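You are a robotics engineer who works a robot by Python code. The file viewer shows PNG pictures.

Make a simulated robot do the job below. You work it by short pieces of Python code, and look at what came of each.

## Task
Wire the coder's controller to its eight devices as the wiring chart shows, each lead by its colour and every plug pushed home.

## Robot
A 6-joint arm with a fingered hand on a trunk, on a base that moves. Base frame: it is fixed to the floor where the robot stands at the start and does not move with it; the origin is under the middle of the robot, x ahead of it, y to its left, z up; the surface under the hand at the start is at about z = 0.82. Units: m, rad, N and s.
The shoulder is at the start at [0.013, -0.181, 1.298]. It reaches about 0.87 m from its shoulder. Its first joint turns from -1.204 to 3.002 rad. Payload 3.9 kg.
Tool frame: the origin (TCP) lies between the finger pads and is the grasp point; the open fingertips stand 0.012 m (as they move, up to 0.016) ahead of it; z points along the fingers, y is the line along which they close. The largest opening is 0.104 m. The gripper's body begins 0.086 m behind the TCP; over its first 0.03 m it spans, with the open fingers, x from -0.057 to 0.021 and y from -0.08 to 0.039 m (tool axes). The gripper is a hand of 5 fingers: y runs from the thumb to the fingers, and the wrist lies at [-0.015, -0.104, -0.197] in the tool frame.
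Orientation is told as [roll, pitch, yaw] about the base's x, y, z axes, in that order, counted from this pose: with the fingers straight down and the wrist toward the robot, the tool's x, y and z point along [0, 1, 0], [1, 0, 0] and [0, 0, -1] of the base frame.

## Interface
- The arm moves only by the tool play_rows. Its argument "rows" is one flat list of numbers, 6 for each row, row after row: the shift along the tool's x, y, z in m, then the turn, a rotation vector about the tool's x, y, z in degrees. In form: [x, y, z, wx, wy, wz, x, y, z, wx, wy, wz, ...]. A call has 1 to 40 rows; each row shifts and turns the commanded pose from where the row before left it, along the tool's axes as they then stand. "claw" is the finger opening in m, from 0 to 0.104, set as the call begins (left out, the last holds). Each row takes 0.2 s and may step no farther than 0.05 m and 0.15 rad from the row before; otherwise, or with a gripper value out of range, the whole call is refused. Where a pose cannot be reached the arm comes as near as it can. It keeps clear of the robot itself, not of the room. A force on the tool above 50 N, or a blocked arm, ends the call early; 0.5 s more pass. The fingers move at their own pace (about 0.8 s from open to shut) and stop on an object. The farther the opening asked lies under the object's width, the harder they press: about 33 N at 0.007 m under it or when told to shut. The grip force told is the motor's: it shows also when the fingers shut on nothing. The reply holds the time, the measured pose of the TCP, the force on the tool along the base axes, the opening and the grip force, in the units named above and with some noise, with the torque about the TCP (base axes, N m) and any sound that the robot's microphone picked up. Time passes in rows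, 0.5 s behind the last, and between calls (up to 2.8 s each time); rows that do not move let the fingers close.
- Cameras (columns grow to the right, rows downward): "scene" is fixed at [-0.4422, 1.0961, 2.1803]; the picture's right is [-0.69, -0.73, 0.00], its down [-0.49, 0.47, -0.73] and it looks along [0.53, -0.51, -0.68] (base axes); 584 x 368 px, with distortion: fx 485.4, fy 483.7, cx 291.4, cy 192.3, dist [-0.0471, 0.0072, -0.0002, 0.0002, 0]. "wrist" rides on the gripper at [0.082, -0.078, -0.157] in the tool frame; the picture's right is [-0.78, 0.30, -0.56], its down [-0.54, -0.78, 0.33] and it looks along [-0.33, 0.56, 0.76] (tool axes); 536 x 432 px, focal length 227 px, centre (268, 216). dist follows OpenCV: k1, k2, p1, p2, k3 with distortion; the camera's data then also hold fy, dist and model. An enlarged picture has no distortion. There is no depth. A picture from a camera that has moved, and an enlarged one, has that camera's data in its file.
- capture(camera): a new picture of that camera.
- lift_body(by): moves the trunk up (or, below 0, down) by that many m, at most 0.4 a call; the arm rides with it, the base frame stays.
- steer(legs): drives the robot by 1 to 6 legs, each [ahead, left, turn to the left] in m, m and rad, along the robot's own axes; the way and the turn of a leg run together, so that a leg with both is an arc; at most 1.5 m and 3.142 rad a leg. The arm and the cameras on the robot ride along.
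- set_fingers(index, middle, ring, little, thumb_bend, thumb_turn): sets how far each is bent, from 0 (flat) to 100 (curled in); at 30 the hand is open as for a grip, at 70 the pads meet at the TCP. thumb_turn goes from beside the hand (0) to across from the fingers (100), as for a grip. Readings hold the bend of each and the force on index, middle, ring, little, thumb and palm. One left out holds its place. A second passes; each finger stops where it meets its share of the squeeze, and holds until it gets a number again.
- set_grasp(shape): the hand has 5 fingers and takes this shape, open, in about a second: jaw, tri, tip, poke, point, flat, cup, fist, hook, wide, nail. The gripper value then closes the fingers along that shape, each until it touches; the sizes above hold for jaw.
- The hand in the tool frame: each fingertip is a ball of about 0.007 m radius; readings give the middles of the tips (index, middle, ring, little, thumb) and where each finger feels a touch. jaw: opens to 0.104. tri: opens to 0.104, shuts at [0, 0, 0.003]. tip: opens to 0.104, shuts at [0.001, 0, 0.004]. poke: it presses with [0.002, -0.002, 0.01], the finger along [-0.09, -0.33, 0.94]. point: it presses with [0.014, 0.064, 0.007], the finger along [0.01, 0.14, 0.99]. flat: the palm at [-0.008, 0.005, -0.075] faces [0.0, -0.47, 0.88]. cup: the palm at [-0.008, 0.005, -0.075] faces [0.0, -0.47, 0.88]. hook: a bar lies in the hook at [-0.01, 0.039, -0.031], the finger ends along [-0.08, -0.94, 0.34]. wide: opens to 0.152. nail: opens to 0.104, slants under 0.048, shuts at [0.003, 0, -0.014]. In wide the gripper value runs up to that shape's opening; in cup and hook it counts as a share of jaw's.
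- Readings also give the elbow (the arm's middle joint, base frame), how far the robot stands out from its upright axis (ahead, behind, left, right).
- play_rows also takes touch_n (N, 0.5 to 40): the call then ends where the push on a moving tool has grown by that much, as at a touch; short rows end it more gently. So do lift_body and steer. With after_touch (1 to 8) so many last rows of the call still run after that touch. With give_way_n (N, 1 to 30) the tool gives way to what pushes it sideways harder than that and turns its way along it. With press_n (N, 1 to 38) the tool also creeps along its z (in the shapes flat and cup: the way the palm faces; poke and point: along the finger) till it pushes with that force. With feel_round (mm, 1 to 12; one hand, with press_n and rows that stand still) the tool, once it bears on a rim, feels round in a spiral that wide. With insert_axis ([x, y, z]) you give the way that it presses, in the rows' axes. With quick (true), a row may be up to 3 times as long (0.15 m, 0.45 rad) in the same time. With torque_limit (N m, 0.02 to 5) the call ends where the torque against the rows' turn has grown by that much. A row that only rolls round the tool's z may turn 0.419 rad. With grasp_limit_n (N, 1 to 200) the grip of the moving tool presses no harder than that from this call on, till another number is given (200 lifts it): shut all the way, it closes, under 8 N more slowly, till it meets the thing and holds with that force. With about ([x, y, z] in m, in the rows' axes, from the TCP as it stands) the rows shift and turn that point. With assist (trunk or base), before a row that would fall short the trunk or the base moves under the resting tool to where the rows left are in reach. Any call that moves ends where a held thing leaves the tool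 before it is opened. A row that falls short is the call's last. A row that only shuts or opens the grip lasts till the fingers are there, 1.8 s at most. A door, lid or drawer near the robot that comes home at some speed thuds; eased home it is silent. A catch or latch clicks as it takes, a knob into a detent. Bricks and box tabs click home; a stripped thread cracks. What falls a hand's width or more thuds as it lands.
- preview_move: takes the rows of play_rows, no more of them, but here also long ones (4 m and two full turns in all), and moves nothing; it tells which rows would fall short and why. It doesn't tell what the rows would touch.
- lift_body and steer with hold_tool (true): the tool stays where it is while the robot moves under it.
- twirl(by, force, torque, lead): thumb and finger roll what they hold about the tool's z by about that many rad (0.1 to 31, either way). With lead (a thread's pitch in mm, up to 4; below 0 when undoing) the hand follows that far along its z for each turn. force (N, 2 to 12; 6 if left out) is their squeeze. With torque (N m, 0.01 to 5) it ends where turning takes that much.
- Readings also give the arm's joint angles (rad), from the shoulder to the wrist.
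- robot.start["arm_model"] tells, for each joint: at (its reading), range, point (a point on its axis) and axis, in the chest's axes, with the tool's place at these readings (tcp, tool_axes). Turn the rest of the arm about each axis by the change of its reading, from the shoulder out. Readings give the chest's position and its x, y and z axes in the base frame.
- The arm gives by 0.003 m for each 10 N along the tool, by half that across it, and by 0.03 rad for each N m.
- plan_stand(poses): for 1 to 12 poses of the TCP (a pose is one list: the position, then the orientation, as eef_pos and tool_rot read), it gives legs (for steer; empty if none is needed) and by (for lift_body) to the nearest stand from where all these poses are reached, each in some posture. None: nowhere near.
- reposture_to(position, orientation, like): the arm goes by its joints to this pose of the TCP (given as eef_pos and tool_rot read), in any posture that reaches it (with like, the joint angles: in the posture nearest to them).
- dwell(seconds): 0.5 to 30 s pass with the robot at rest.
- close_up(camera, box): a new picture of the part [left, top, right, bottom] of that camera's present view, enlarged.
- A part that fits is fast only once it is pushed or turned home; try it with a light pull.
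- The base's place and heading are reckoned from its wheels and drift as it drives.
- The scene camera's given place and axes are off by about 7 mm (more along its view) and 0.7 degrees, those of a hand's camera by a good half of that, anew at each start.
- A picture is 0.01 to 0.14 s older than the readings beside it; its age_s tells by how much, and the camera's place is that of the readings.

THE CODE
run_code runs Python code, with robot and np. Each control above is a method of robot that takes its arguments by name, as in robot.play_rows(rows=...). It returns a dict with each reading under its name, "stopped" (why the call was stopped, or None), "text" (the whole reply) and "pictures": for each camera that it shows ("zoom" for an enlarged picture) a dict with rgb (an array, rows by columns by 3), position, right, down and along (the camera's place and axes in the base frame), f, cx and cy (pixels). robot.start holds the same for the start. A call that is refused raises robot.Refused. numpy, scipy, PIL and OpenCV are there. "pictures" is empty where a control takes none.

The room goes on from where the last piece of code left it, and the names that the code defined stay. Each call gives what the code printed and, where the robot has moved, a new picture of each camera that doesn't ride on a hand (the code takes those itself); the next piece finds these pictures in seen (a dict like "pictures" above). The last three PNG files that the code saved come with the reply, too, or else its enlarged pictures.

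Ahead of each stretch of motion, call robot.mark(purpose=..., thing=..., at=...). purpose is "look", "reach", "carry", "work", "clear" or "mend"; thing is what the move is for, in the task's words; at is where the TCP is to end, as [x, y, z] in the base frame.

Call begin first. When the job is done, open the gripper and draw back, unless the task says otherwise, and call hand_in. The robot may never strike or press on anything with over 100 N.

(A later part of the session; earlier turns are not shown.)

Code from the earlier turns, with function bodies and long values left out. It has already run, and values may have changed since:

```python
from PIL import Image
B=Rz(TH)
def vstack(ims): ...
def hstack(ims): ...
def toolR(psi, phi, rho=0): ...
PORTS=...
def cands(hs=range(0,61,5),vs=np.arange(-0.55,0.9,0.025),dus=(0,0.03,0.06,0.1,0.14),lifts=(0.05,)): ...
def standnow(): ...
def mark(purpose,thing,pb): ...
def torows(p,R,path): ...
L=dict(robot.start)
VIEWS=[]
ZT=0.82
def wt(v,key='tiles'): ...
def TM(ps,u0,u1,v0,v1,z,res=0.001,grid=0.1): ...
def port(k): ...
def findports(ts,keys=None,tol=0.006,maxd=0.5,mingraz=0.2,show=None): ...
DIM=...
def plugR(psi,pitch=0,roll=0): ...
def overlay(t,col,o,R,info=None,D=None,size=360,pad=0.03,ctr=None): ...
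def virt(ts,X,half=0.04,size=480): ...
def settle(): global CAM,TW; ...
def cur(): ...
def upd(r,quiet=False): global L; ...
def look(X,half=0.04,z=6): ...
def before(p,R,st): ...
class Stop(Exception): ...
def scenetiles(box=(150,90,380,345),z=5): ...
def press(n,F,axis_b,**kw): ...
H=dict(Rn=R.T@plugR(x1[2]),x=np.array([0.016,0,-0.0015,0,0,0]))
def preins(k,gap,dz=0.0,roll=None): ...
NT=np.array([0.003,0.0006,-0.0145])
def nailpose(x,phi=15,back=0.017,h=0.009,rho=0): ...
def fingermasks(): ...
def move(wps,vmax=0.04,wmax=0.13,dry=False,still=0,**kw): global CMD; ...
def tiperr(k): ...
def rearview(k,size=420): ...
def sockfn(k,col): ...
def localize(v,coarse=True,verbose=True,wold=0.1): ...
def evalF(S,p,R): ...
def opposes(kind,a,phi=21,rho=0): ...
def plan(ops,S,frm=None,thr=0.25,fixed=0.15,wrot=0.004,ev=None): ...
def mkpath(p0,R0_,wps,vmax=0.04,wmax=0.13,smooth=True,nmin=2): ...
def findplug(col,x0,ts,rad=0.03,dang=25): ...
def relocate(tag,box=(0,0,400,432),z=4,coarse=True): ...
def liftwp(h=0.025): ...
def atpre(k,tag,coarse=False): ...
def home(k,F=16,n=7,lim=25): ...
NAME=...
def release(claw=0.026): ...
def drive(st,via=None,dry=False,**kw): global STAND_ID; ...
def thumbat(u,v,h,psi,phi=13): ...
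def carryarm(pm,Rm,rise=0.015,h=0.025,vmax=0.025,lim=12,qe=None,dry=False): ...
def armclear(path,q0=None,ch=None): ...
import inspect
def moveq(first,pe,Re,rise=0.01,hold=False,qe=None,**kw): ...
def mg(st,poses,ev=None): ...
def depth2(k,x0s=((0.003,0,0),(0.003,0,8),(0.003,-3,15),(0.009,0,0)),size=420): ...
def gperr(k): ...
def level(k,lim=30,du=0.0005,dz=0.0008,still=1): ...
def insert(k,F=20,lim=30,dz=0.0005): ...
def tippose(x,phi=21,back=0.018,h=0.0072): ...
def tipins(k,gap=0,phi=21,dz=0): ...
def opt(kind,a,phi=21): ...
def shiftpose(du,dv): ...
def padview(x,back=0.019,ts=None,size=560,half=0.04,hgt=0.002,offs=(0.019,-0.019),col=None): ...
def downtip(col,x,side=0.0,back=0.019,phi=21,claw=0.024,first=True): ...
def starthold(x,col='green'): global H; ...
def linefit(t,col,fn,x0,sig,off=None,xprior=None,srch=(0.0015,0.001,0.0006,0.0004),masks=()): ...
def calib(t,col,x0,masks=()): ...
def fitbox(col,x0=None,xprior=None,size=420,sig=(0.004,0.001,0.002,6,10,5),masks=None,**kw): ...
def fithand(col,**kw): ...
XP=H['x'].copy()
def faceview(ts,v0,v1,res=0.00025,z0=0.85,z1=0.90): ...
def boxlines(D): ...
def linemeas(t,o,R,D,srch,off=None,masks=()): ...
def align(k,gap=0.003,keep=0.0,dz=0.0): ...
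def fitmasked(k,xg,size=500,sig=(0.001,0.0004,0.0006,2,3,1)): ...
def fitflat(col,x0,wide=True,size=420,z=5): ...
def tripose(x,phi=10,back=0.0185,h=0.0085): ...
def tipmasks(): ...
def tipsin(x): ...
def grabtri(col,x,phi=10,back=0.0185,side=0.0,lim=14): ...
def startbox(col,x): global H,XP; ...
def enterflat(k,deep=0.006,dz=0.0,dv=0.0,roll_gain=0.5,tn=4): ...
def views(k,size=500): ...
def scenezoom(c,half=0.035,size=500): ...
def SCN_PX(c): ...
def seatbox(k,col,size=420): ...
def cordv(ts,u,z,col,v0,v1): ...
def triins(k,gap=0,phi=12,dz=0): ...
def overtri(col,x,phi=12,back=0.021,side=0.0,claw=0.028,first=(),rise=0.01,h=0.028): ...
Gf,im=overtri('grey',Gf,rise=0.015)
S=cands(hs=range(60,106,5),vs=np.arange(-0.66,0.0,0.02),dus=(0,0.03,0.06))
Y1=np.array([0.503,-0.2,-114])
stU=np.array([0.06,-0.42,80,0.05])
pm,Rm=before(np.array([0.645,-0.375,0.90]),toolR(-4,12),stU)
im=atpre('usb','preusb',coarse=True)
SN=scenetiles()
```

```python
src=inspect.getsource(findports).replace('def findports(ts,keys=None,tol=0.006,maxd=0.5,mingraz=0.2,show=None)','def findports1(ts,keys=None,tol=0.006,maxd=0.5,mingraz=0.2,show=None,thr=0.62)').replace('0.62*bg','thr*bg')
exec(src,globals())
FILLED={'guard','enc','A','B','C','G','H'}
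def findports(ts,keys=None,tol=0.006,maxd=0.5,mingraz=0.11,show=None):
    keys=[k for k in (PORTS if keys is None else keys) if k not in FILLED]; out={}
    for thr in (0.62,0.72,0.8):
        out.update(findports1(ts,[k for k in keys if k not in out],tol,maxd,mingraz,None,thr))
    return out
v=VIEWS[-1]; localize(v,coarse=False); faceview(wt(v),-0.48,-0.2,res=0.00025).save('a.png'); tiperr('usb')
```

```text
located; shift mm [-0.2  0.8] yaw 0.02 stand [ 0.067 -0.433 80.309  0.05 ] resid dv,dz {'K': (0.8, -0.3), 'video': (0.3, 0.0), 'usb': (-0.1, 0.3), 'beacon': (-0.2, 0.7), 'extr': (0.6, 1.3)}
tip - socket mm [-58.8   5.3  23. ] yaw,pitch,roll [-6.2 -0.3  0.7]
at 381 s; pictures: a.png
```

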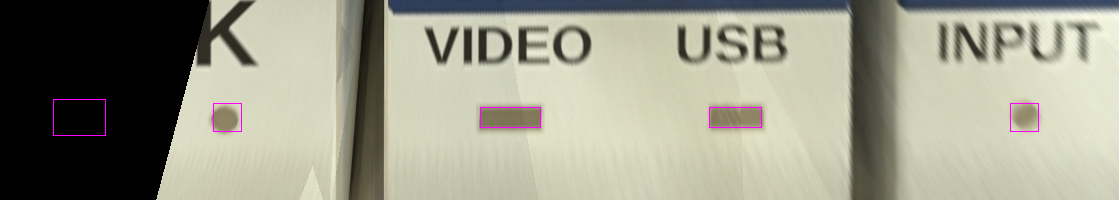

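```python
def toslot(k,gap=0.012,pre=()):
    col=H['col']; mark('work','%s lead plug into %s'%(col,NAME[k]),preins(k,-DIM[col]['Lt'])[0])
    p,R=cur(); p1,R1=preins(k,gap+0.022,dz=0.001); p2,R2=preins(k,gap); wp=list(pre)+[(p1,R1,0.02),(p2,R2,0.01)]
    path=mkpath(p,R,wp+[preins(k,-DIM[col]['Lt']-0.006)]); pv=robot.preview_move(rows=torows(p,R,path))
    if 'every row is in reach' not in pv['text']: print(pv['text']); raise Stop('reach')
    if armclear(path)<0.005: raise Stop('arm')
    move(wp,vmax=0.02,wmax=0.1); im=fithand(col,xprior=H['x'],size=420); tiperr(k); return im
def heard(): return 'snap' in L['text'] or 'click' in L['text']
def flatinsert(k,F=18,lim=30):
    e=enterflat(k); ims=[rearview(k,420)]; ok=heard()
    if e[0]<-0.002: raise Stop('early touch')
    if e[0]>0.003: ok,e=home(k,F,6,lim=lim)
    else: press(6,F,[1,0,0],feel_round=2,claw=0.0,grasp_limit_n=lim); ok=heard(); tiperr(k)
    ims.append(rearview(k,420)); print('SNAP' if ok else 'NO SNAP'); return ok,ims
im=toslot('usb')
if H['info']['good']>40:
    ok,ims=flatinsert('usb'); hstack([im]+ims).save('a.png')
else: im.save('a.png')
```

```text
arm clearance 0.015 ('cam', array([ 0.763, -0.304,  1.055]))
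t 383.0 stop None tcp [ 695.7 -384.8  876.8] rd-cam [ 2.2 -2.6 -1.1] F [-0.3  0.8 -0.5] w 0.0119 g 13.6 ff 5.4 12.7
    ['touch: [[0.0086, 0.0067, 0.003], [-0.0087, 0.0059, 0.0027], -, -, [-0.001, -0.0099, 0.0033]]']
    miss mm [ 2.  -0.1 -0.1] deg [ 0.04  0.2  -0.1 ] margin 0.36
in hand: ahead,left,up mm [18.8 -0.  -2.8] yaw,pitch,roll [-1.   1.3 -1.1] n 66 good 63 rms 0.05
tip - socket mm [-10.5   0.5   0.7] yaw,pitch,roll [ 0.4  1.3 -1.2]
tip - socket mm [-10.5   0.5   0.7] yaw,pitch,roll [ 0.4  1.3 -1.2]
t 386.4 stop stopped in row 9: the force on the tool changed by as much as was asked; the commanded pose now lies on the row's line, as far along as the tool got tcp [ 707.9 -385.8  876.8] rd-cam [ 2.4 -1.6 -1.2] F [-0.1  1.5  0.2] w 0.0118 g 14.3 ff 5.0 12.5
    ['touch: [[0.0084, 0.0073, 0.0029], [-0.0075, 0.0079, 0.0038], -, -, [-0.0007, -0.0096, 0.0027]]', "stopped in row 9: the force on the tool changed by as much as was asked; the commanded pose now lies on the row's line, as far along as the tool got"]
    miss mm [-4.3 -0.6  0.1] deg [-0.13 -0.37  0.5 ] margin 0.39
tip - socket mm [ 1.7 -0.3  0.2] yaw,pitch,roll [ 0.5  0.4 -0.7]
t 403.7 stop None tcp [ 712.3 -384.7  886.9] rd-cam [ 1.5 -2.3  0.2] F [-4.7  0.8  1.5] w 0.0077 g 30.2 ff 12.3 28.2
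    ['mean force: [-6.33, -2.03, 3.07]', 'touch: [[0.0095, 0.0084, 0.0104], [-0.0093, 0.0063, 0.0024], -, -, [0.0008, -0.0084, 0.0034]]', 'the tool went since the first touch: [0.0017, 0.0022, 0.0095]']
tip - socket mm [5.7 0.7 8.6] yaw,pitch,roll [ 0.7 -3.  -2.3]
NO SNAP
at 404 s; pictures: scene, a.png
```

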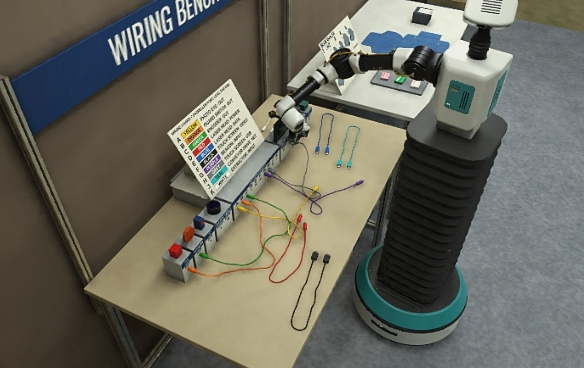

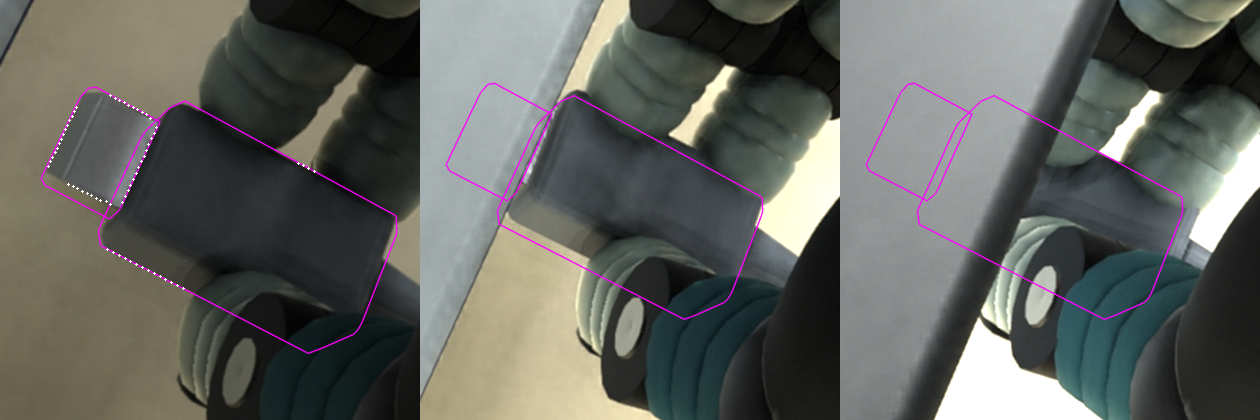

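```python
c=port('usb')-[0.016,0,0]; t2=scenezoom(c,0.04,700); t=virt([look(c,z=6)],c,0.03,700)
fn=sockfn('usb','grey')
hstack([overlay(t,'grey',*fn([0.002,0,0]),size=700,pad=0.03,ctr=c),overlay(t2,'grey',*fn([0.002,0,0]),size=700,pad=0.04,ctr=c)]).save('a.png'); print(L['text'])
```

```text
time_s: 403.7
eef_pos: [0.8064, -0.0796, 0.8871]
tool_rot: [0.135, -0.023, -1.118]
force: [-4.6, -1.1, 1.5]
mean force: [-6.33, -2.03, 3.07]
ft_torque: [-0.02, 0.07, 0.04]
gripper_width: 0.0077
grasp_force: 30.2
shape: tri
bend: [69.0, 69.0, 100.0, 100.0, 65.0, 100.0]
finger forces: [12.3, 16.9, 0.0, 0.1, 28.2, 0.0]
fingertips: [[0.0071, 0.0086, 0.0028], [-0.0107, 0.0101, 0.0028], [-0.0248, -0.0037, -0.0661], [-0.037, -0.0064, -0.0701], [0.0018, -0.0132, 0.0018]]
touch: [[0.0095, 0.0084, 0.0104], [-0.0093, 0.0063, 0.0024], -, -, [0.0008, -0.0084, 0.0034]]
joint angles: [-0.38, 1.262, 0.0, 1.225, -2.176, 1.634, -0.449]
elbow: [0.7103, -0.2585, 1.2444]
joints allow a turn about the tool's z of: [2.269, -0.698]
the tool went since the first touch: [0.0017, 0.0022, 0.0095]
trunk travel left (down, up): [-0.45, 0.007]
robot x, y, heading: [0.2303, -0.3778, 1.808]
stands out: [0.303, 0.299, 0.284, 0.675]
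chest position: [0.2392, -0.4026, 1.3469]
chest axes: [[-0.2329, 0.9725, 0.0002], [-0.9725, -0.2329, 0.0037], [0.0037, 0.0007, 1.0]]
at 407 s; pictures: a.png
```

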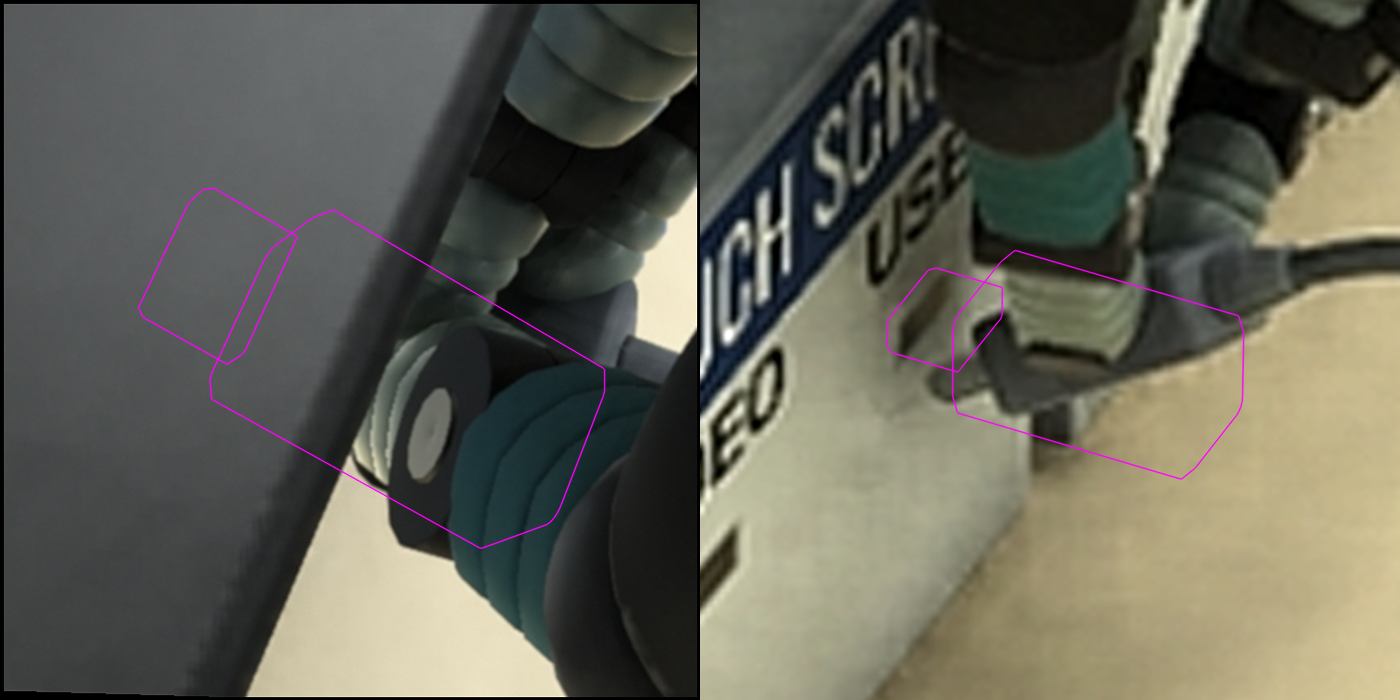

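```python
p,R=cur(); pe=np.array([0.665,-0.362,0.840]); mark('mend','grey lead plug (tilted in the fingers; lay it down to grip anew)',pe)
move([(p+[-0.015,0,-0.004],R,0.012),(np.array([0.675,-0.368,0.86]),toolR(-8,20),0.015),(pe,toolR(-10,24),0.008)],vmax=0.02,claw=0.0,grasp_limit_n=10)
p,R=cur(); c=p+R@[0,0,0.008]; t=virt([look(c,z=5)],c,0.04,600); t['rgb']=np.clip(t['rgb']*1.4,0,255).astype(np.uint8)
hstack([Image.fromarray(t['rgb']),Image.fromarray(scenezoom(c,0.04,600)['rgb'])]).save('a.png')
```

```text
t 409.4 stop None tcp [ 665.9 -361.4  840.4] rd-cam [ 1.5 -1.9  0.7] F [-1.8  0.8  5.4] w 0.0047 g 10.0 ff 5.9 9.5
    ['touch: [[0.0041, 0.003, 0.0092], [-0.0064, 0.0067, 0.0099], -, -, [-0.0013, -0.0079, 0.0038]]']
    miss mm [0.9 0.6 0.4] deg [ 0.02 -0.48  0.18] margin 0.19
at 410 s; pictures: scene, a.png
```

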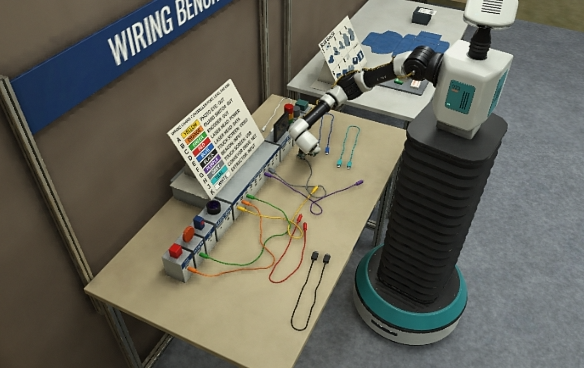

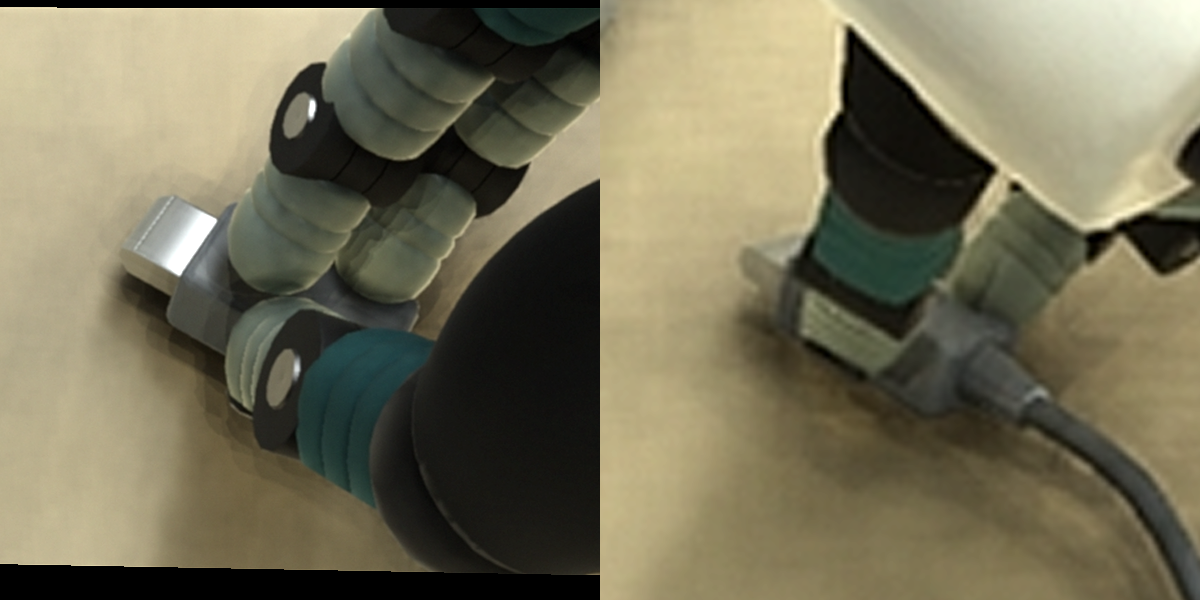

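```python
p,R=cur(); x0=np.array([p[0]+0.02,p[1]-0.002,-12])
release(0.034)
move([(p+[0,0,0.018],R,0.012),(p+[-0.012,0.002,0.036],toolR(-10,21))])
upd(robot.set_grasp(shape='nail'))
settle(); GU=findplug('grey',x0,[look(np.r_[x0[:2],0.827],z=4)],rad=0.015); GU,im=fitflat('grey',GU-[0.004,0,0])
v=relocate('gu',box=(0,0,400,432),z=4,coarse=False)
hstack([im,Image.fromarray(CAM['rgb'])]).save('a.png')
```

```text
t 411.9 stop None tcp [ 665.9 -360.9  840.8] rd-cam [ 1.5 -2.   0.8] F [0.8 0.9 0.7] w 0.0346 g 0.0 ff 0.0 0.0
    ['mean force: [0.03, 0.0, 0.73]']
t 413.2 stop None tcp [ 654.2 -360.4  873.2] rd-cam [ 1.5 -2.1 -0.4] F [0.4 0.5 0.8] w 0.0346 g 0.0 ff 0.0 0.1
    miss mm [ 0.3 -1.  -3.2] deg [ 0.08  0.05 -0.  ] margin 0.15
t 414.1 stop None tcp [ 655.2 -361.1  872.7] rd-cam [ 0.5 -0.9  0.3] F [ 0.3 -1.1  0. ] w 0.1039 g 0.1 ff 0.0 0.0
coarse grey score 0.39 [ 685.9 -378.4  -31. ]
flat fit [ 684.7 -378.   -41.7] n 65 good 50 rms 0.12 4
located; shift mm [-0.9  0.8] yaw -0.10 stand [ 0.066 -0.431 80.208  0.05 ] resid dv,dz {'K': (0.1, -0.1), 'video': (-0.0, 0.4), 'usb': (0.3, 0.7), 'beacon': (1.0, 1.2), 'extr': (2.5, 2.0)}
at 414 s; pictures: scene, a.png
```

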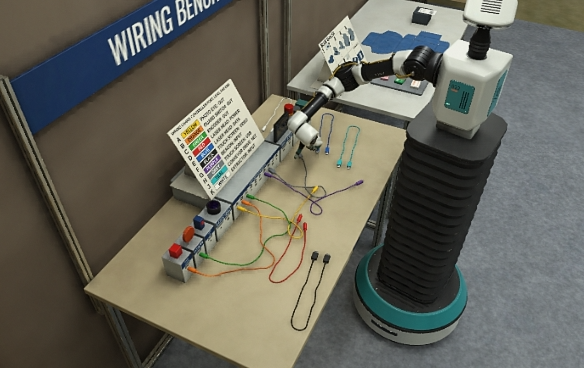

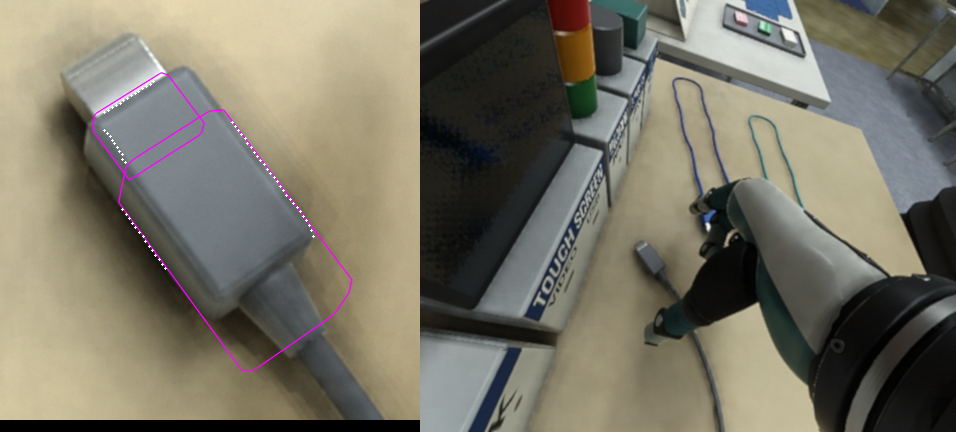

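```python
GU,im=fitflat('grey',GU+[0.006,-0.0055,0])
def overnail(col,x,phi=21,back=0.019,claw=0.026,first=(),rise=0.005,h=0.03,dyaw=0):
    xx=np.array(x)+[0,0,dyaw]; pg,Rg=nailpose(xx,phi,back,0.0075); A=plugR(x[2]); mark('reach',col+' lead plug',pg)
    if armclear([(pg+[0,0,h],Rg),(pg,Rg)])<0.004: raise Stop('arm')
    moveq(list(first),pg+[0,0,h]-0.006*A[:,0],Rg,rise=rise,claw=claw,still=1); settle(); print(L['bend'])
for ph_,dy in ((21,0),(26,0),(26,7),(28,0)):
    pg,Rg=nailpose(GU+[0,0,dy],ph_,0.019,0.0075); print(ph_,dy,round(mg(standnow(),[(pg,Rg)]),2)); armclear([(pg+[0,0,0.03],Rg),(pg,Rg)])
im.save('a.png')
```

```text
flat fit [ 689.2 -382.2  -41.9] n 105 good 79 rms 0.15 7
21 0 0.2
   arm clearance -0.012 ('fore', array([ 0.729, -0.274,  1.012]))
26 0 0.18
   arm clearance 0.003 ('fore', array([ 0.719, -0.261,  1.007]))
26 7 0.18
   arm clearance 0.012 ('cam', array([ 0.723, -0.31 ,  0.997]))
28 0 0.17
   arm clearance 0.008 ('cam', array([ 0.727, -0.31 ,  0.997]))
at 414 s; pictures: a.png
```

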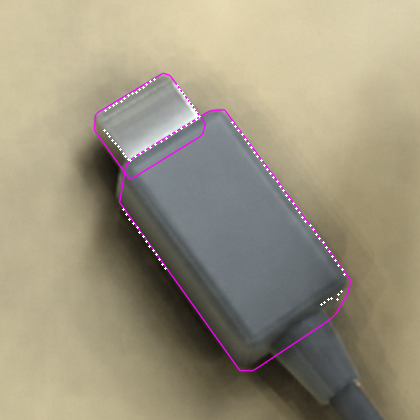

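```python
def nailmasks():
    return fingermasks()
_tipmasks1=tipmasks
def tipmasks(): return fingermasks() if L['shape']=='nail' else _tipmasks1()
def grabnailbox(col,x,phi=21,back=0.019,dyaw=0,side=0.0):
    R=toolR(x[2]+dyaw,phi); A=plugR(x[2]); pg=np.array([x[0],x[1],ZT+0.0075])-back*A[:,0]-R@NT+side*A[:,1]
    move([(pg+[0,0,0.014],R,0.012),(pg,R,0.005)])
    if max(L['finger forces'])<1.0 or max(L['finger forces'])>6: press(3,3,[0,0,-1])
    x2,im0=fitflat(col,x,wide=False); tipsin(x2); p,R=cur(); tz=[(p+R@np.array(L['fingertips'][k]))[2] for k in (0,4)]
    if np.mean(tz)>0.8305: im0.save('a.png'); raise Stop('tips too high')
    press(6,3,[0,0,-1],claw=0.0,grasp_limit_n=6)
    x3,_=fitflat(col,x2+[0,0,dyaw/2],wide=True); tipsin(x3); im=startbox(col,x3); H['n0']=H['info']['n']; hstack([im0,im]).save('a.png')
overnail('grey',GU,phi=26,dyaw=7)
GU,im=fitflat('grey',GU,wide=False); tipsin(GU)
if L['gripper_width']>0.022 and L['fingertips'][0][1]>0.017: grabnailbox('grey',GU,phi=26,back=0.020,dyaw=7); print(L['touch'])
else: im.save('a.png')
```

```text
arm clearance 0.012 ('cam', array([ 0.723, -0.31 ,  0.997]))
jplan qe [ 0.01  0.92  1.01 -2.55  1.91  0.12] min sv 0.067 flips 0 elbow 1.15 col 0.28 max tilt 26
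[[0.654, -0.36, 0.873], [0.655, -0.362, 0.869], [0.662, -0.363, 0.867], [0.665, -0.364, 0.864], [0.663, -0.367, 0.855], [0.669, -0.368, 0.849], [0.673, -0.369, 0.843]]
t 416.5 stop None tcp [ 673.1 -366.7  844.4] rd-cam [ 0.5 -4.3  1. ] F [0.6 0.3 0.7] w 0.0266 g 0.0 ff 0.0 0.1
    miss mm [0.6 2.2 1.3] deg [ 0.08 -0.17 -0.35] margin 0.10
[71.0, 93.0, 95.0, 96.0, 50.0, 100.0]
flat fit [ 688.9 -381.2  -42.4] n 105 good 82 rms 0.14 7
   tips [array([-23. , -20.2,  37.2]), array([-28.6,  20.2,  37.7])] [0.0, 0.0, 0.1, 0.0, 0.1, 0.0]
t 418.6 stop None tcp [ 677.3 -370.9  813.5] rd-cam [ 0.3 -1.4  0.7] F [-0.6  1.   3.5] w 0.0266 g 0.0 ff 0.0 3.0
    ['touch: [-, -, -, -, [-0.0022, -0.0235, -0.0082]]']
    miss mm [-0.2 -1.5 -0.3] deg [ 0.05 -0.14  0.23] margin 0.10
flat fit [ 688.5 -381.5  -42. ] n 96 good 83 rms 0.10 6
   tips [array([-17. , -19.9,   6.3]), array([-22.4,  20.6,   6.8])] [0.0, 0.0, 0.0, 0.0, 3.0, 0.0]
t 420.5 stop None tcp [ 676.3 -371.   813.8] rd-cam [ 1.1 -1.6  0.1] F [-0.1  0.1  3.3] w 0.013 g 6.3 ff 8.5 6.3
    ['mean force: [0.23, 0.11, 2.5]', 'touch: [[0.0009, 0.0102, -0.0102], -, -, -, [0.0015, -0.0087, -0.014]]']
flat fit [ 688.  -381.   -40.5] n 82 good 70 rms 0.13 7
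   tips [array([-17.4, -13.5,   6.9]), array([-20.9,  14.9,   7.6])] [8.5, 0.1, 0.0, 0.1, 6.3, 0.0]
calib [ 689.28 -381.74  -39.75] n 87 rms 0.032 {'tipfar': -0.04, 'tipnear': -0.54, 'tipfront': 0.04, 'front': -0.18, 'far': -0.07, 'rear': -0.01, 'near': -0.16} slopes {'tipfar': 0.1, 'tipnear': -0.05, 'tipfront': 0.02, 'front': 0.06, 'far': 0.11, 'rear': 0.05, 'near': 0.1}
in hand mm [20.6 -0.8 -0.3]
[[0.0009, 0.0102, -0.0102], None, None, None, [0.0015, -0.0087, -0.014]]
at 421 s; pictures: scene, a.png
```

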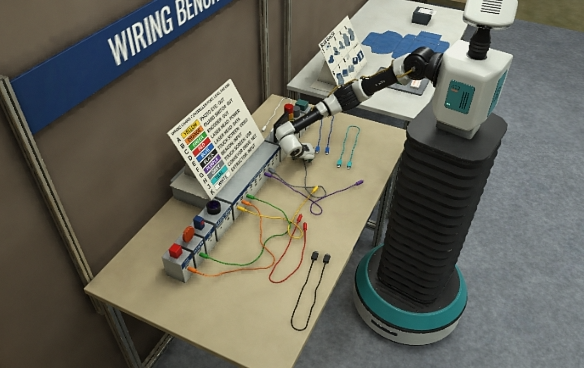

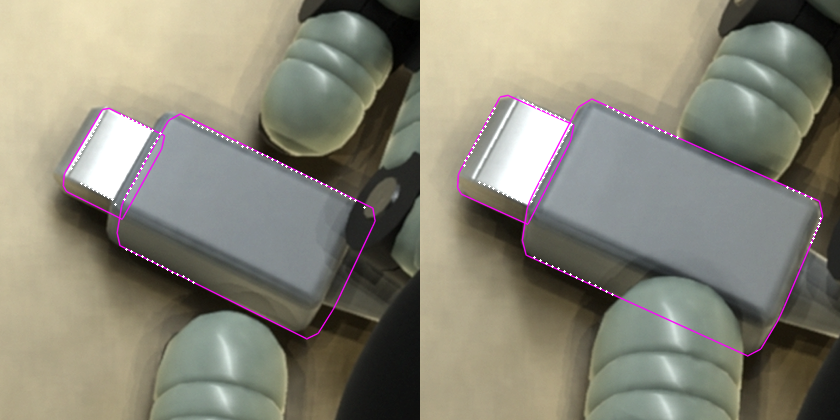

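```python
p,R=cur(); mark('carry','grey lead plug to touch screen USB',preins('usb',0.005)[0])
p1,R1=preins('usb',0.03,dz=-0.003); p2,R2=preins('usb',0.008)
wp=[liftwp(0.02),(p1,R1,0.02),(p2,R2,0.01)]
if armclear(mkpath(p,R,wp+[preins('usb',-0.016)]))>0.004:
    move(wp,vmax=0.02,wmax=0.1,claw=0.0,grasp_limit_n=12)
    im=fithand('grey',xprior=XP,size=600); tiperr('usb')
    v=relocate('preusb2',box=(60,100,330,400),z=5,coarse=False); tiperr('usb')
    c=port('usb')-[0.006,0,0]; t=virt([look(c,z=6)],c,0.02,600)
    hstack([im,Image.fromarray(t['rgb'])]).save('a.png')
```

```text
arm clearance 0.013 ('cam', array([ 0.722, -0.308,  1.001]))
t 423.7 stop None tcp [ 701.3 -383.9  855.4] rd-cam [ 0.4 -2.3 -1. ] F [ 0.8 -0.7 -0.7] w 0.0116 g 5.6 ff 5.4 5.4
    ['touch: [[0.0039, 0.0073, -0.0123], -, -, -, [0.0013, -0.0093, -0.0142]]']
    miss mm [ 0.1 -0.  -1.3] deg [ 0.12  0.26 -0.56] margin 0.13
in hand: ahead,left,up mm [20.6 -0.4  0.6] yaw,pitch,roll [-0.5  0.3 -2.9] n 86 good 79 rms 0.12
tip - socket mm [-7.8 -0.2 -0.3] yaw,pitch,roll [-1.1  0.1 -2.8]
located; shift mm [ 0.1 -0.7] yaw 0.04 stand [ 0.066 -0.433 80.251  0.05 ] resid dv,dz {'video': (0.3, -0.2), 'beacon': (-0.1, 0.2), 'extr': (0.3, 0.8)}
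tip - socket mm [-7.7 -0.8 -0.3] yaw,pitch,roll [-1.   0.1 -2.8]
at 424 s; pictures: scene, a.png
```

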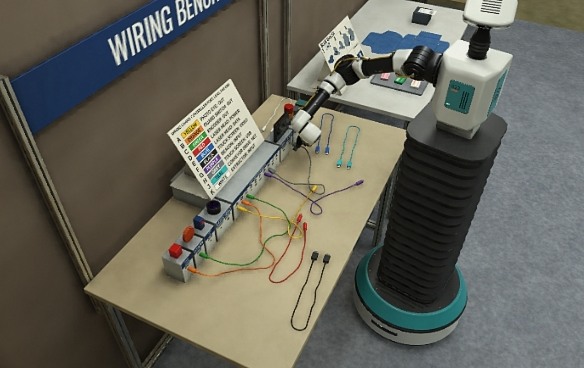

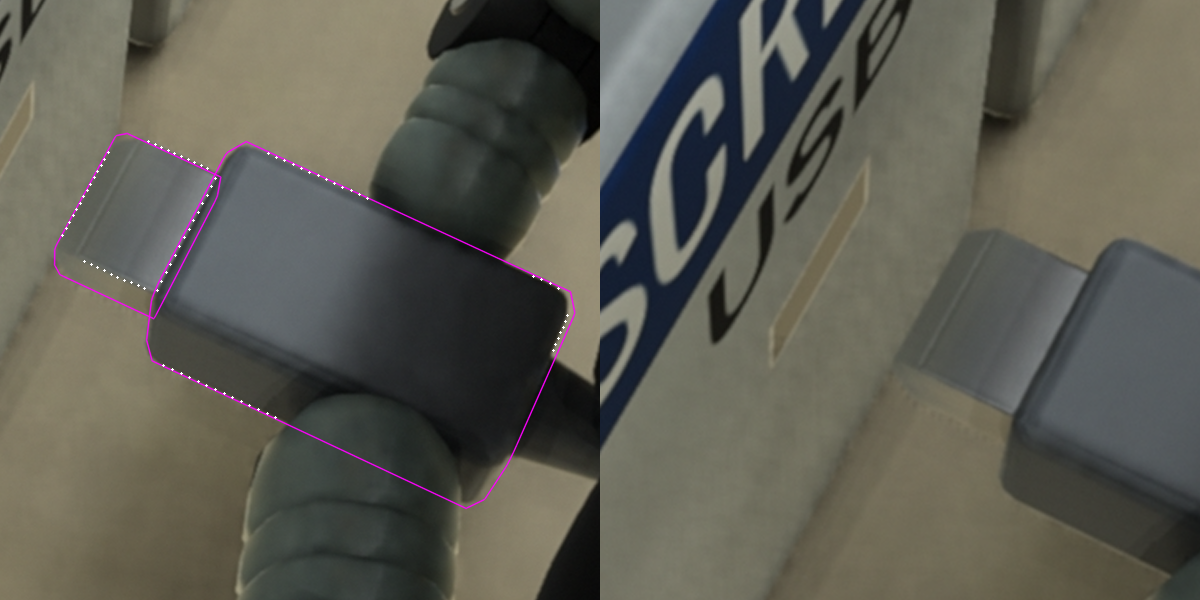

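```python
mark('work','grey lead plug into touch screen USB',preins('usb',-0.009)[0])
e=enterflat('usb',dz=0.0003,tn=4)
def slotview(k,size=600,half=0.022):
    c=port(k)-[0.011,0,0]; t=virt([look(c,z=6)],c,half,size)
    if t['rgb'].mean()<130: t['rgb']=np.clip(t['rgb']*1.3,0,255).astype(np.uint8)
    p,R=cur(); return hstack([Image.fromarray(t['rgb']),overlay(t,H['col'],p+R@H['o'],R@H['R'],size=size,pad=half,ctr=c)])
slotview('usb').save('a.png')
```

```text
tip - socket mm [-7.7 -0.8 -0.3] yaw,pitch,roll [-1.   0.1 -2.8]
t 426.2 stop stopped in row 7: the force on the tool changed by as much as was asked; the commanded pose now lies on the row's line, as far along as the tool got tcp [ 710.  -385.5  856. ] rd-cam [ 0.1 -2.2  1.3] F [ 0.3 -0.8 -0.2] w 0.0115 g 7.6 ff 8.0 8.2
    ['touch: [[0.0011, 0.0078, -0.0106], -, -, -, [0.0005, -0.0094, -0.0134]]', "stopped in row 7: the force on the tool changed by as much as was asked; the commanded pose now lies on the row's line, as far along as the tool got"]
    miss mm [-5.  -1.7 -0.1] deg [-0.22 -0.22  0.35] margin 0.34
tip - socket mm [ 0.9 -1.5  0.3] yaw,pitch,roll [ 0.4  0.2 -1.6]
at 426 s; pictures: scene, a.png
```

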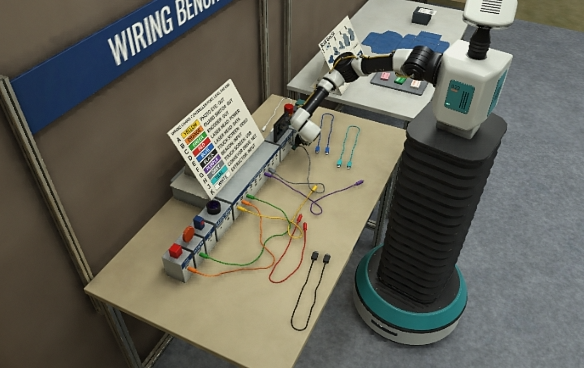

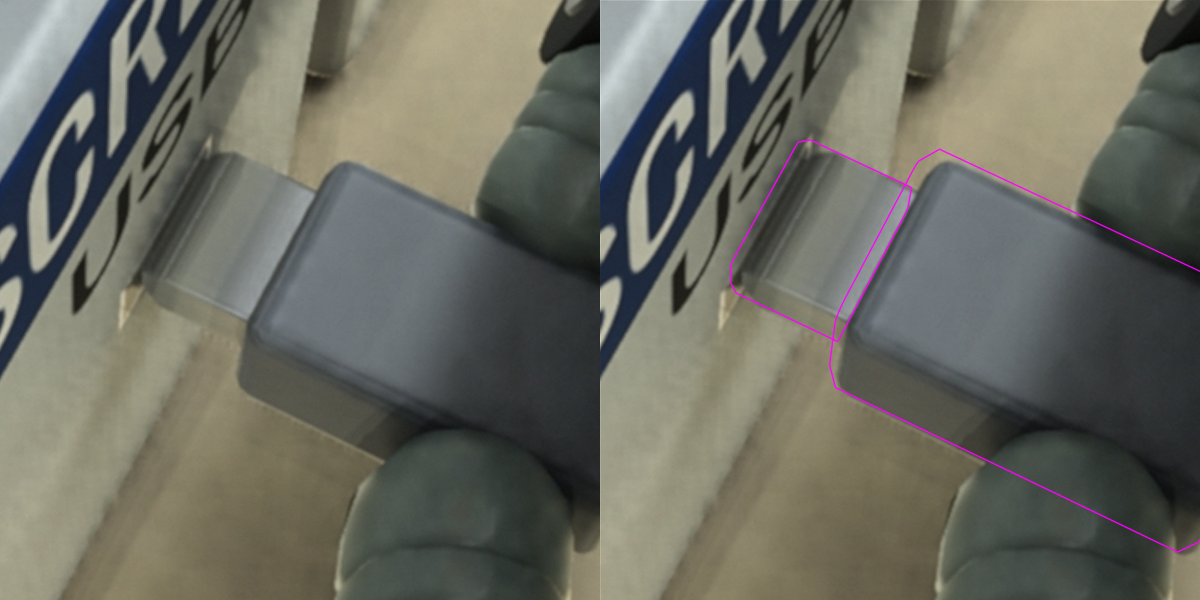

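```python
im0=fithand('grey',xprior=H['x'],size=600); tiperr('usb')
p,R=cur()
move([(p+[-0.0004,0.0011,-0.0002],R),(p+[0.005,0.0011,-0.0002],R)],vmax=0.001,touch_n=3); tiperr('usb')
vstack([slotview('usb'),im0]).save('a.png')
```

```text
in hand: ahead,left,up mm [19.9 -0.2  0.4] yaw,pitch,roll [-0.5  1.3 -3.3] n 86 good 79 rms 0.11
tip - socket mm [ 0.2 -1.3  0.5] yaw,pitch,roll [ 0.4  1.2 -2. ]
t 428.1 stop stopped in row 7: the force on the tool changed by as much as was asked; the commanded pose now lies on the row's line, as far along as the tool got tcp [ 710.8 -384.1  855.8] rd-cam [ 0.3 -2.8  1.4] F [-1.5 -0.2 -0.7] w 0.0115 g 10.0 ff 9.2 9.1
    ['touch: [[0.002, 0.008, -0.0101], -, -, -, [0.0024, -0.0088, -0.0134]]', "stopped in row 7: the force on the tool changed by as much as was asked; the commanded pose now lies on the row's line, as far along as the tool got"]
    miss mm [-4.3  0.3 -0. ] deg [0.03 0.2  0.03] margin 0.34
tip - socket mm [1.  0.1 0.2] yaw,pitch,roll [ 0.4  1.  -2. ]
at 428 s; pictures: scene, a.png
```

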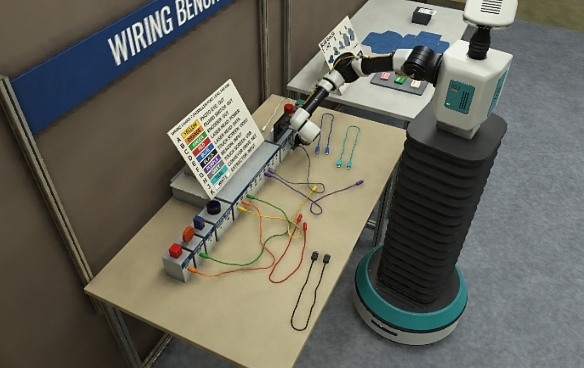

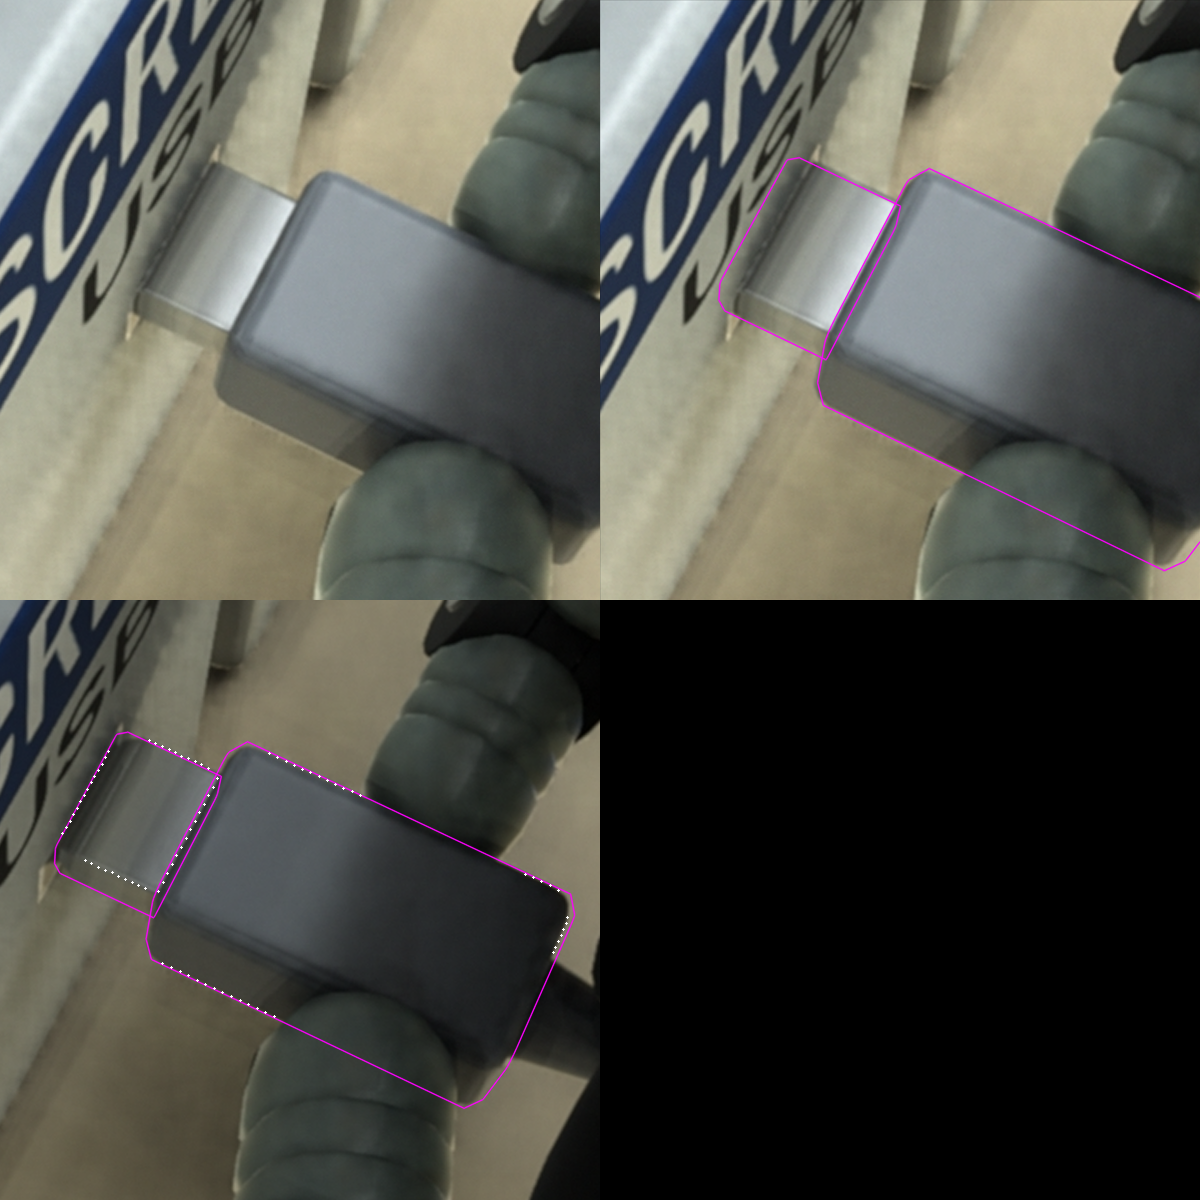

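```python
press(4,7,[1,0,0],claw=0.0,grasp_limit_n=26); tiperr('usb'); print(gperr('usb')*1000)
slotview('usb').save('a.png')
```

```text
t 429.3 stop None tcp [ 711.  -384.5  857.4] rd-cam [ 3.3 -2.6 -0.7] F [-5.5  0.1 -1.6] w 0.0115 g 26.0 ff 21.1 20.5
    ['mean force: [-3.92, -1.8, -0.59]', 'touch: [[-0.0001, 0.0079, -0.0088], -, -, -, [0.0, -0.0103, -0.0103]]']
tip - socket mm [ 1.3 -0.3  1.8] yaw,pitch,roll [ 0.3  0.9 -2. ]
[-27.644  -0.452   1.333]
at 429 s; pictures: scene, a.png
```

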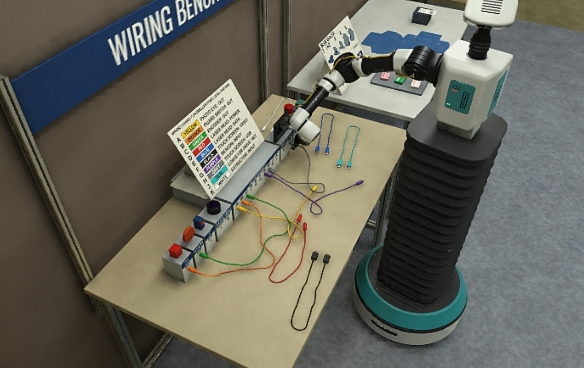

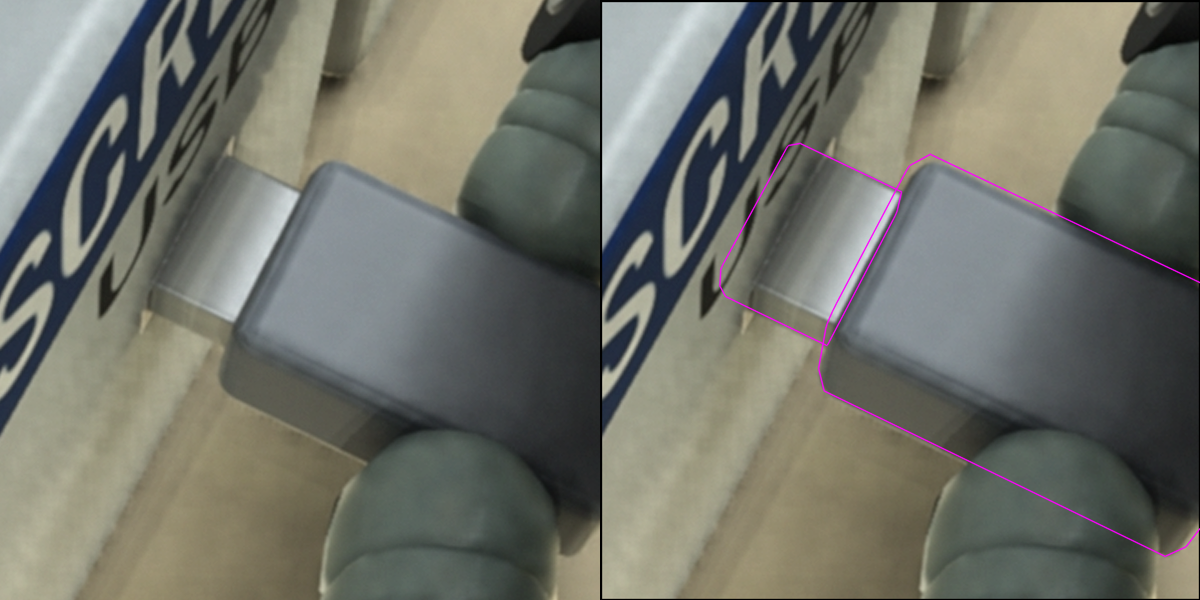

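```python
ok,e=home('usb',18,6,lim=30); print(ok,gperr('usb')*1000)
slotview('usb').save('a.png')
```

```text
t 430.7 stop None tcp [ 718.  -385.7  855.5] rd-cam [-0.3 -1.5  0.1] F [-13.3  -1.6  -0.8] w 0.011 g 30.3 ff 26.7 25.6
    ['mean force: [-10.2, -5.01, -0.85]', 'touch: [[-0.0012, 0.0083, -0.0072], -, -, -, [-0.0011, -0.0098, -0.0095]]']
tip - socket mm [ 8.3 -1.5 -0.1] yaw,pitch,roll [ 0.3  0.8 -2. ]
False [-20.643  -1.662  -0.513]
at 431 s; pictures: scene, a.png
```

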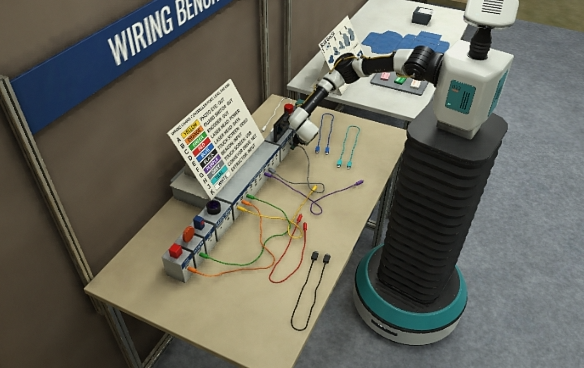

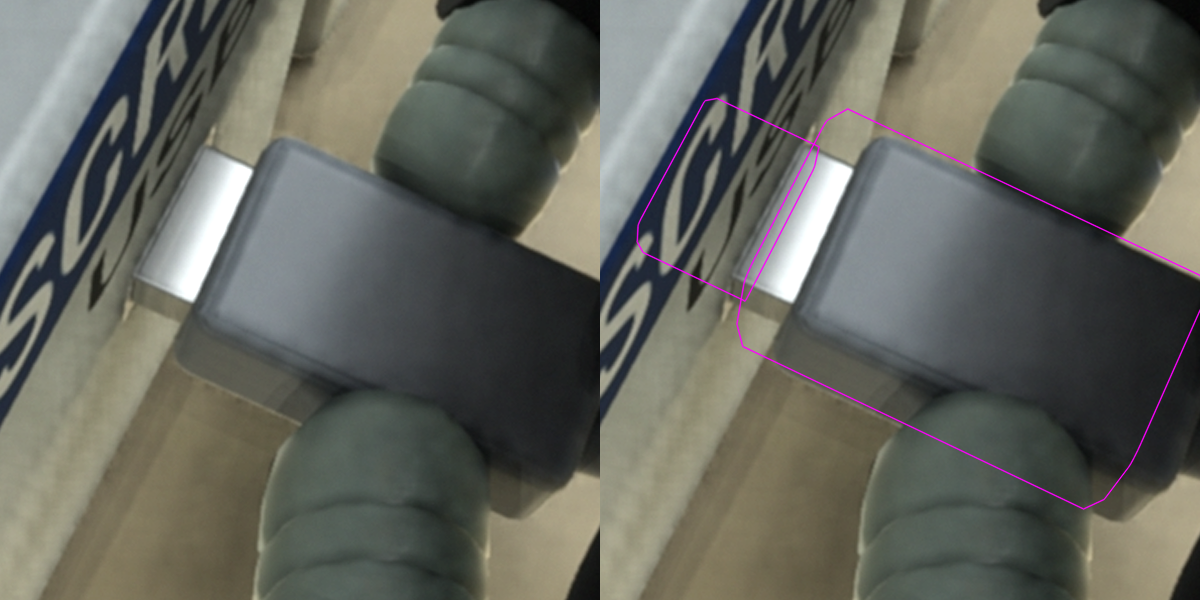

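```python
ok,e=home('usb',22,5,lim=30); print(ok,gperr('usb')*1000)
slotview('usb').save('a.png')
```

```text
t 432.2 stop None tcp [ 724.6 -383.9  854.6] rd-cam [-0.3 -1.1  2.6] F [-14.6   0.2  -1.7] w 0.011 g 29.5 ff 25.0 26.6
    ['mean force: [-14.01, -6.21, -0.92]', 'touch: [[0.0006, 0.0065, -0.0089], -, -, -, [0.002, -0.01, -0.0119]]', 'heard: snap']
tip - socket mm [14.9  0.3 -1. ] yaw,pitch,roll [ 0.3  0.8 -2.1]
True [-14.007   0.159  -1.359]
at 432 s; pictures: scene, a.png
```

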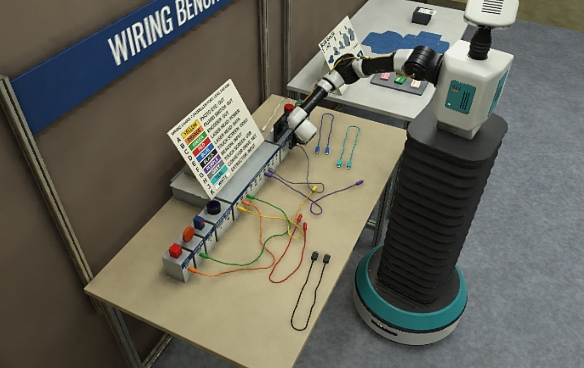

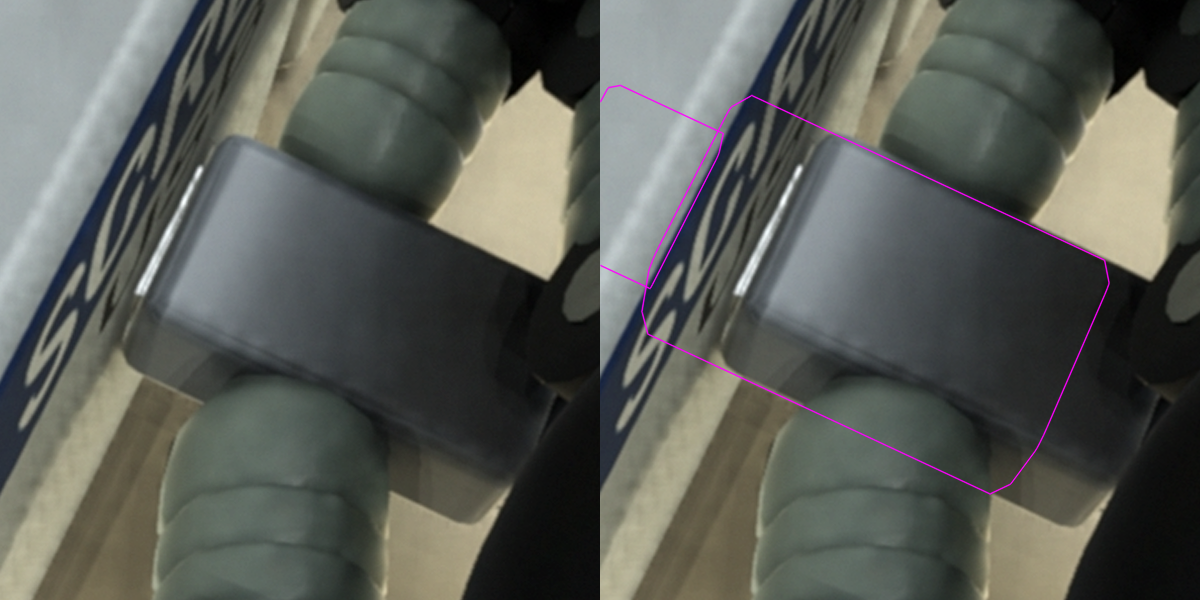

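```python
c=port('usb')-[0.008,0,0]; t=virt([look(c,z=6)],c,0.016,500)
mark('work','grey lead plug in touch screen USB (light pull)',cur()[0]-[0.002,0,0])
def pull(k):
    r=press(5,3,[-1,0,0]); F=B.T@np.array(r['force']); e=tiperr(k); return F[0],e
print(pull('usb')); t2=virt([look(c,z=6)],c,0.016,500)
hstack([Image.fromarray(t['rgb']),Image.fromarray(t2['rgb'])]).save('a.png')
SN=scenetiles(); TM(SN,0.3,0.78,-0.6,0.3,0.825,res=0.0008).save('b.png')
```

```text
t 433.4 stop None tcp [ 720.5 -385.2  856. ] rd-cam [ 0.6 -1.4  0.2] F [ 5.   0.1 -3.8] w 0.0099 g 29.9 ff 24.5 26.6
    ['mean force: [0.12, 0.7, -1.74]', 'touch: [[0.0037, 0.0081, -0.0094], -, -, -, [0.0053, -0.0093, -0.0112]]']
tip - socket mm [10.8 -0.9  0.5] yaw,pitch,roll [ 0.4  0.9 -2.1]
(np.float64(4.9637567714595505), array([ 0.011, -0.001,  0.   ]))
at 433 s; pictures: scene, a.png, b.png
```

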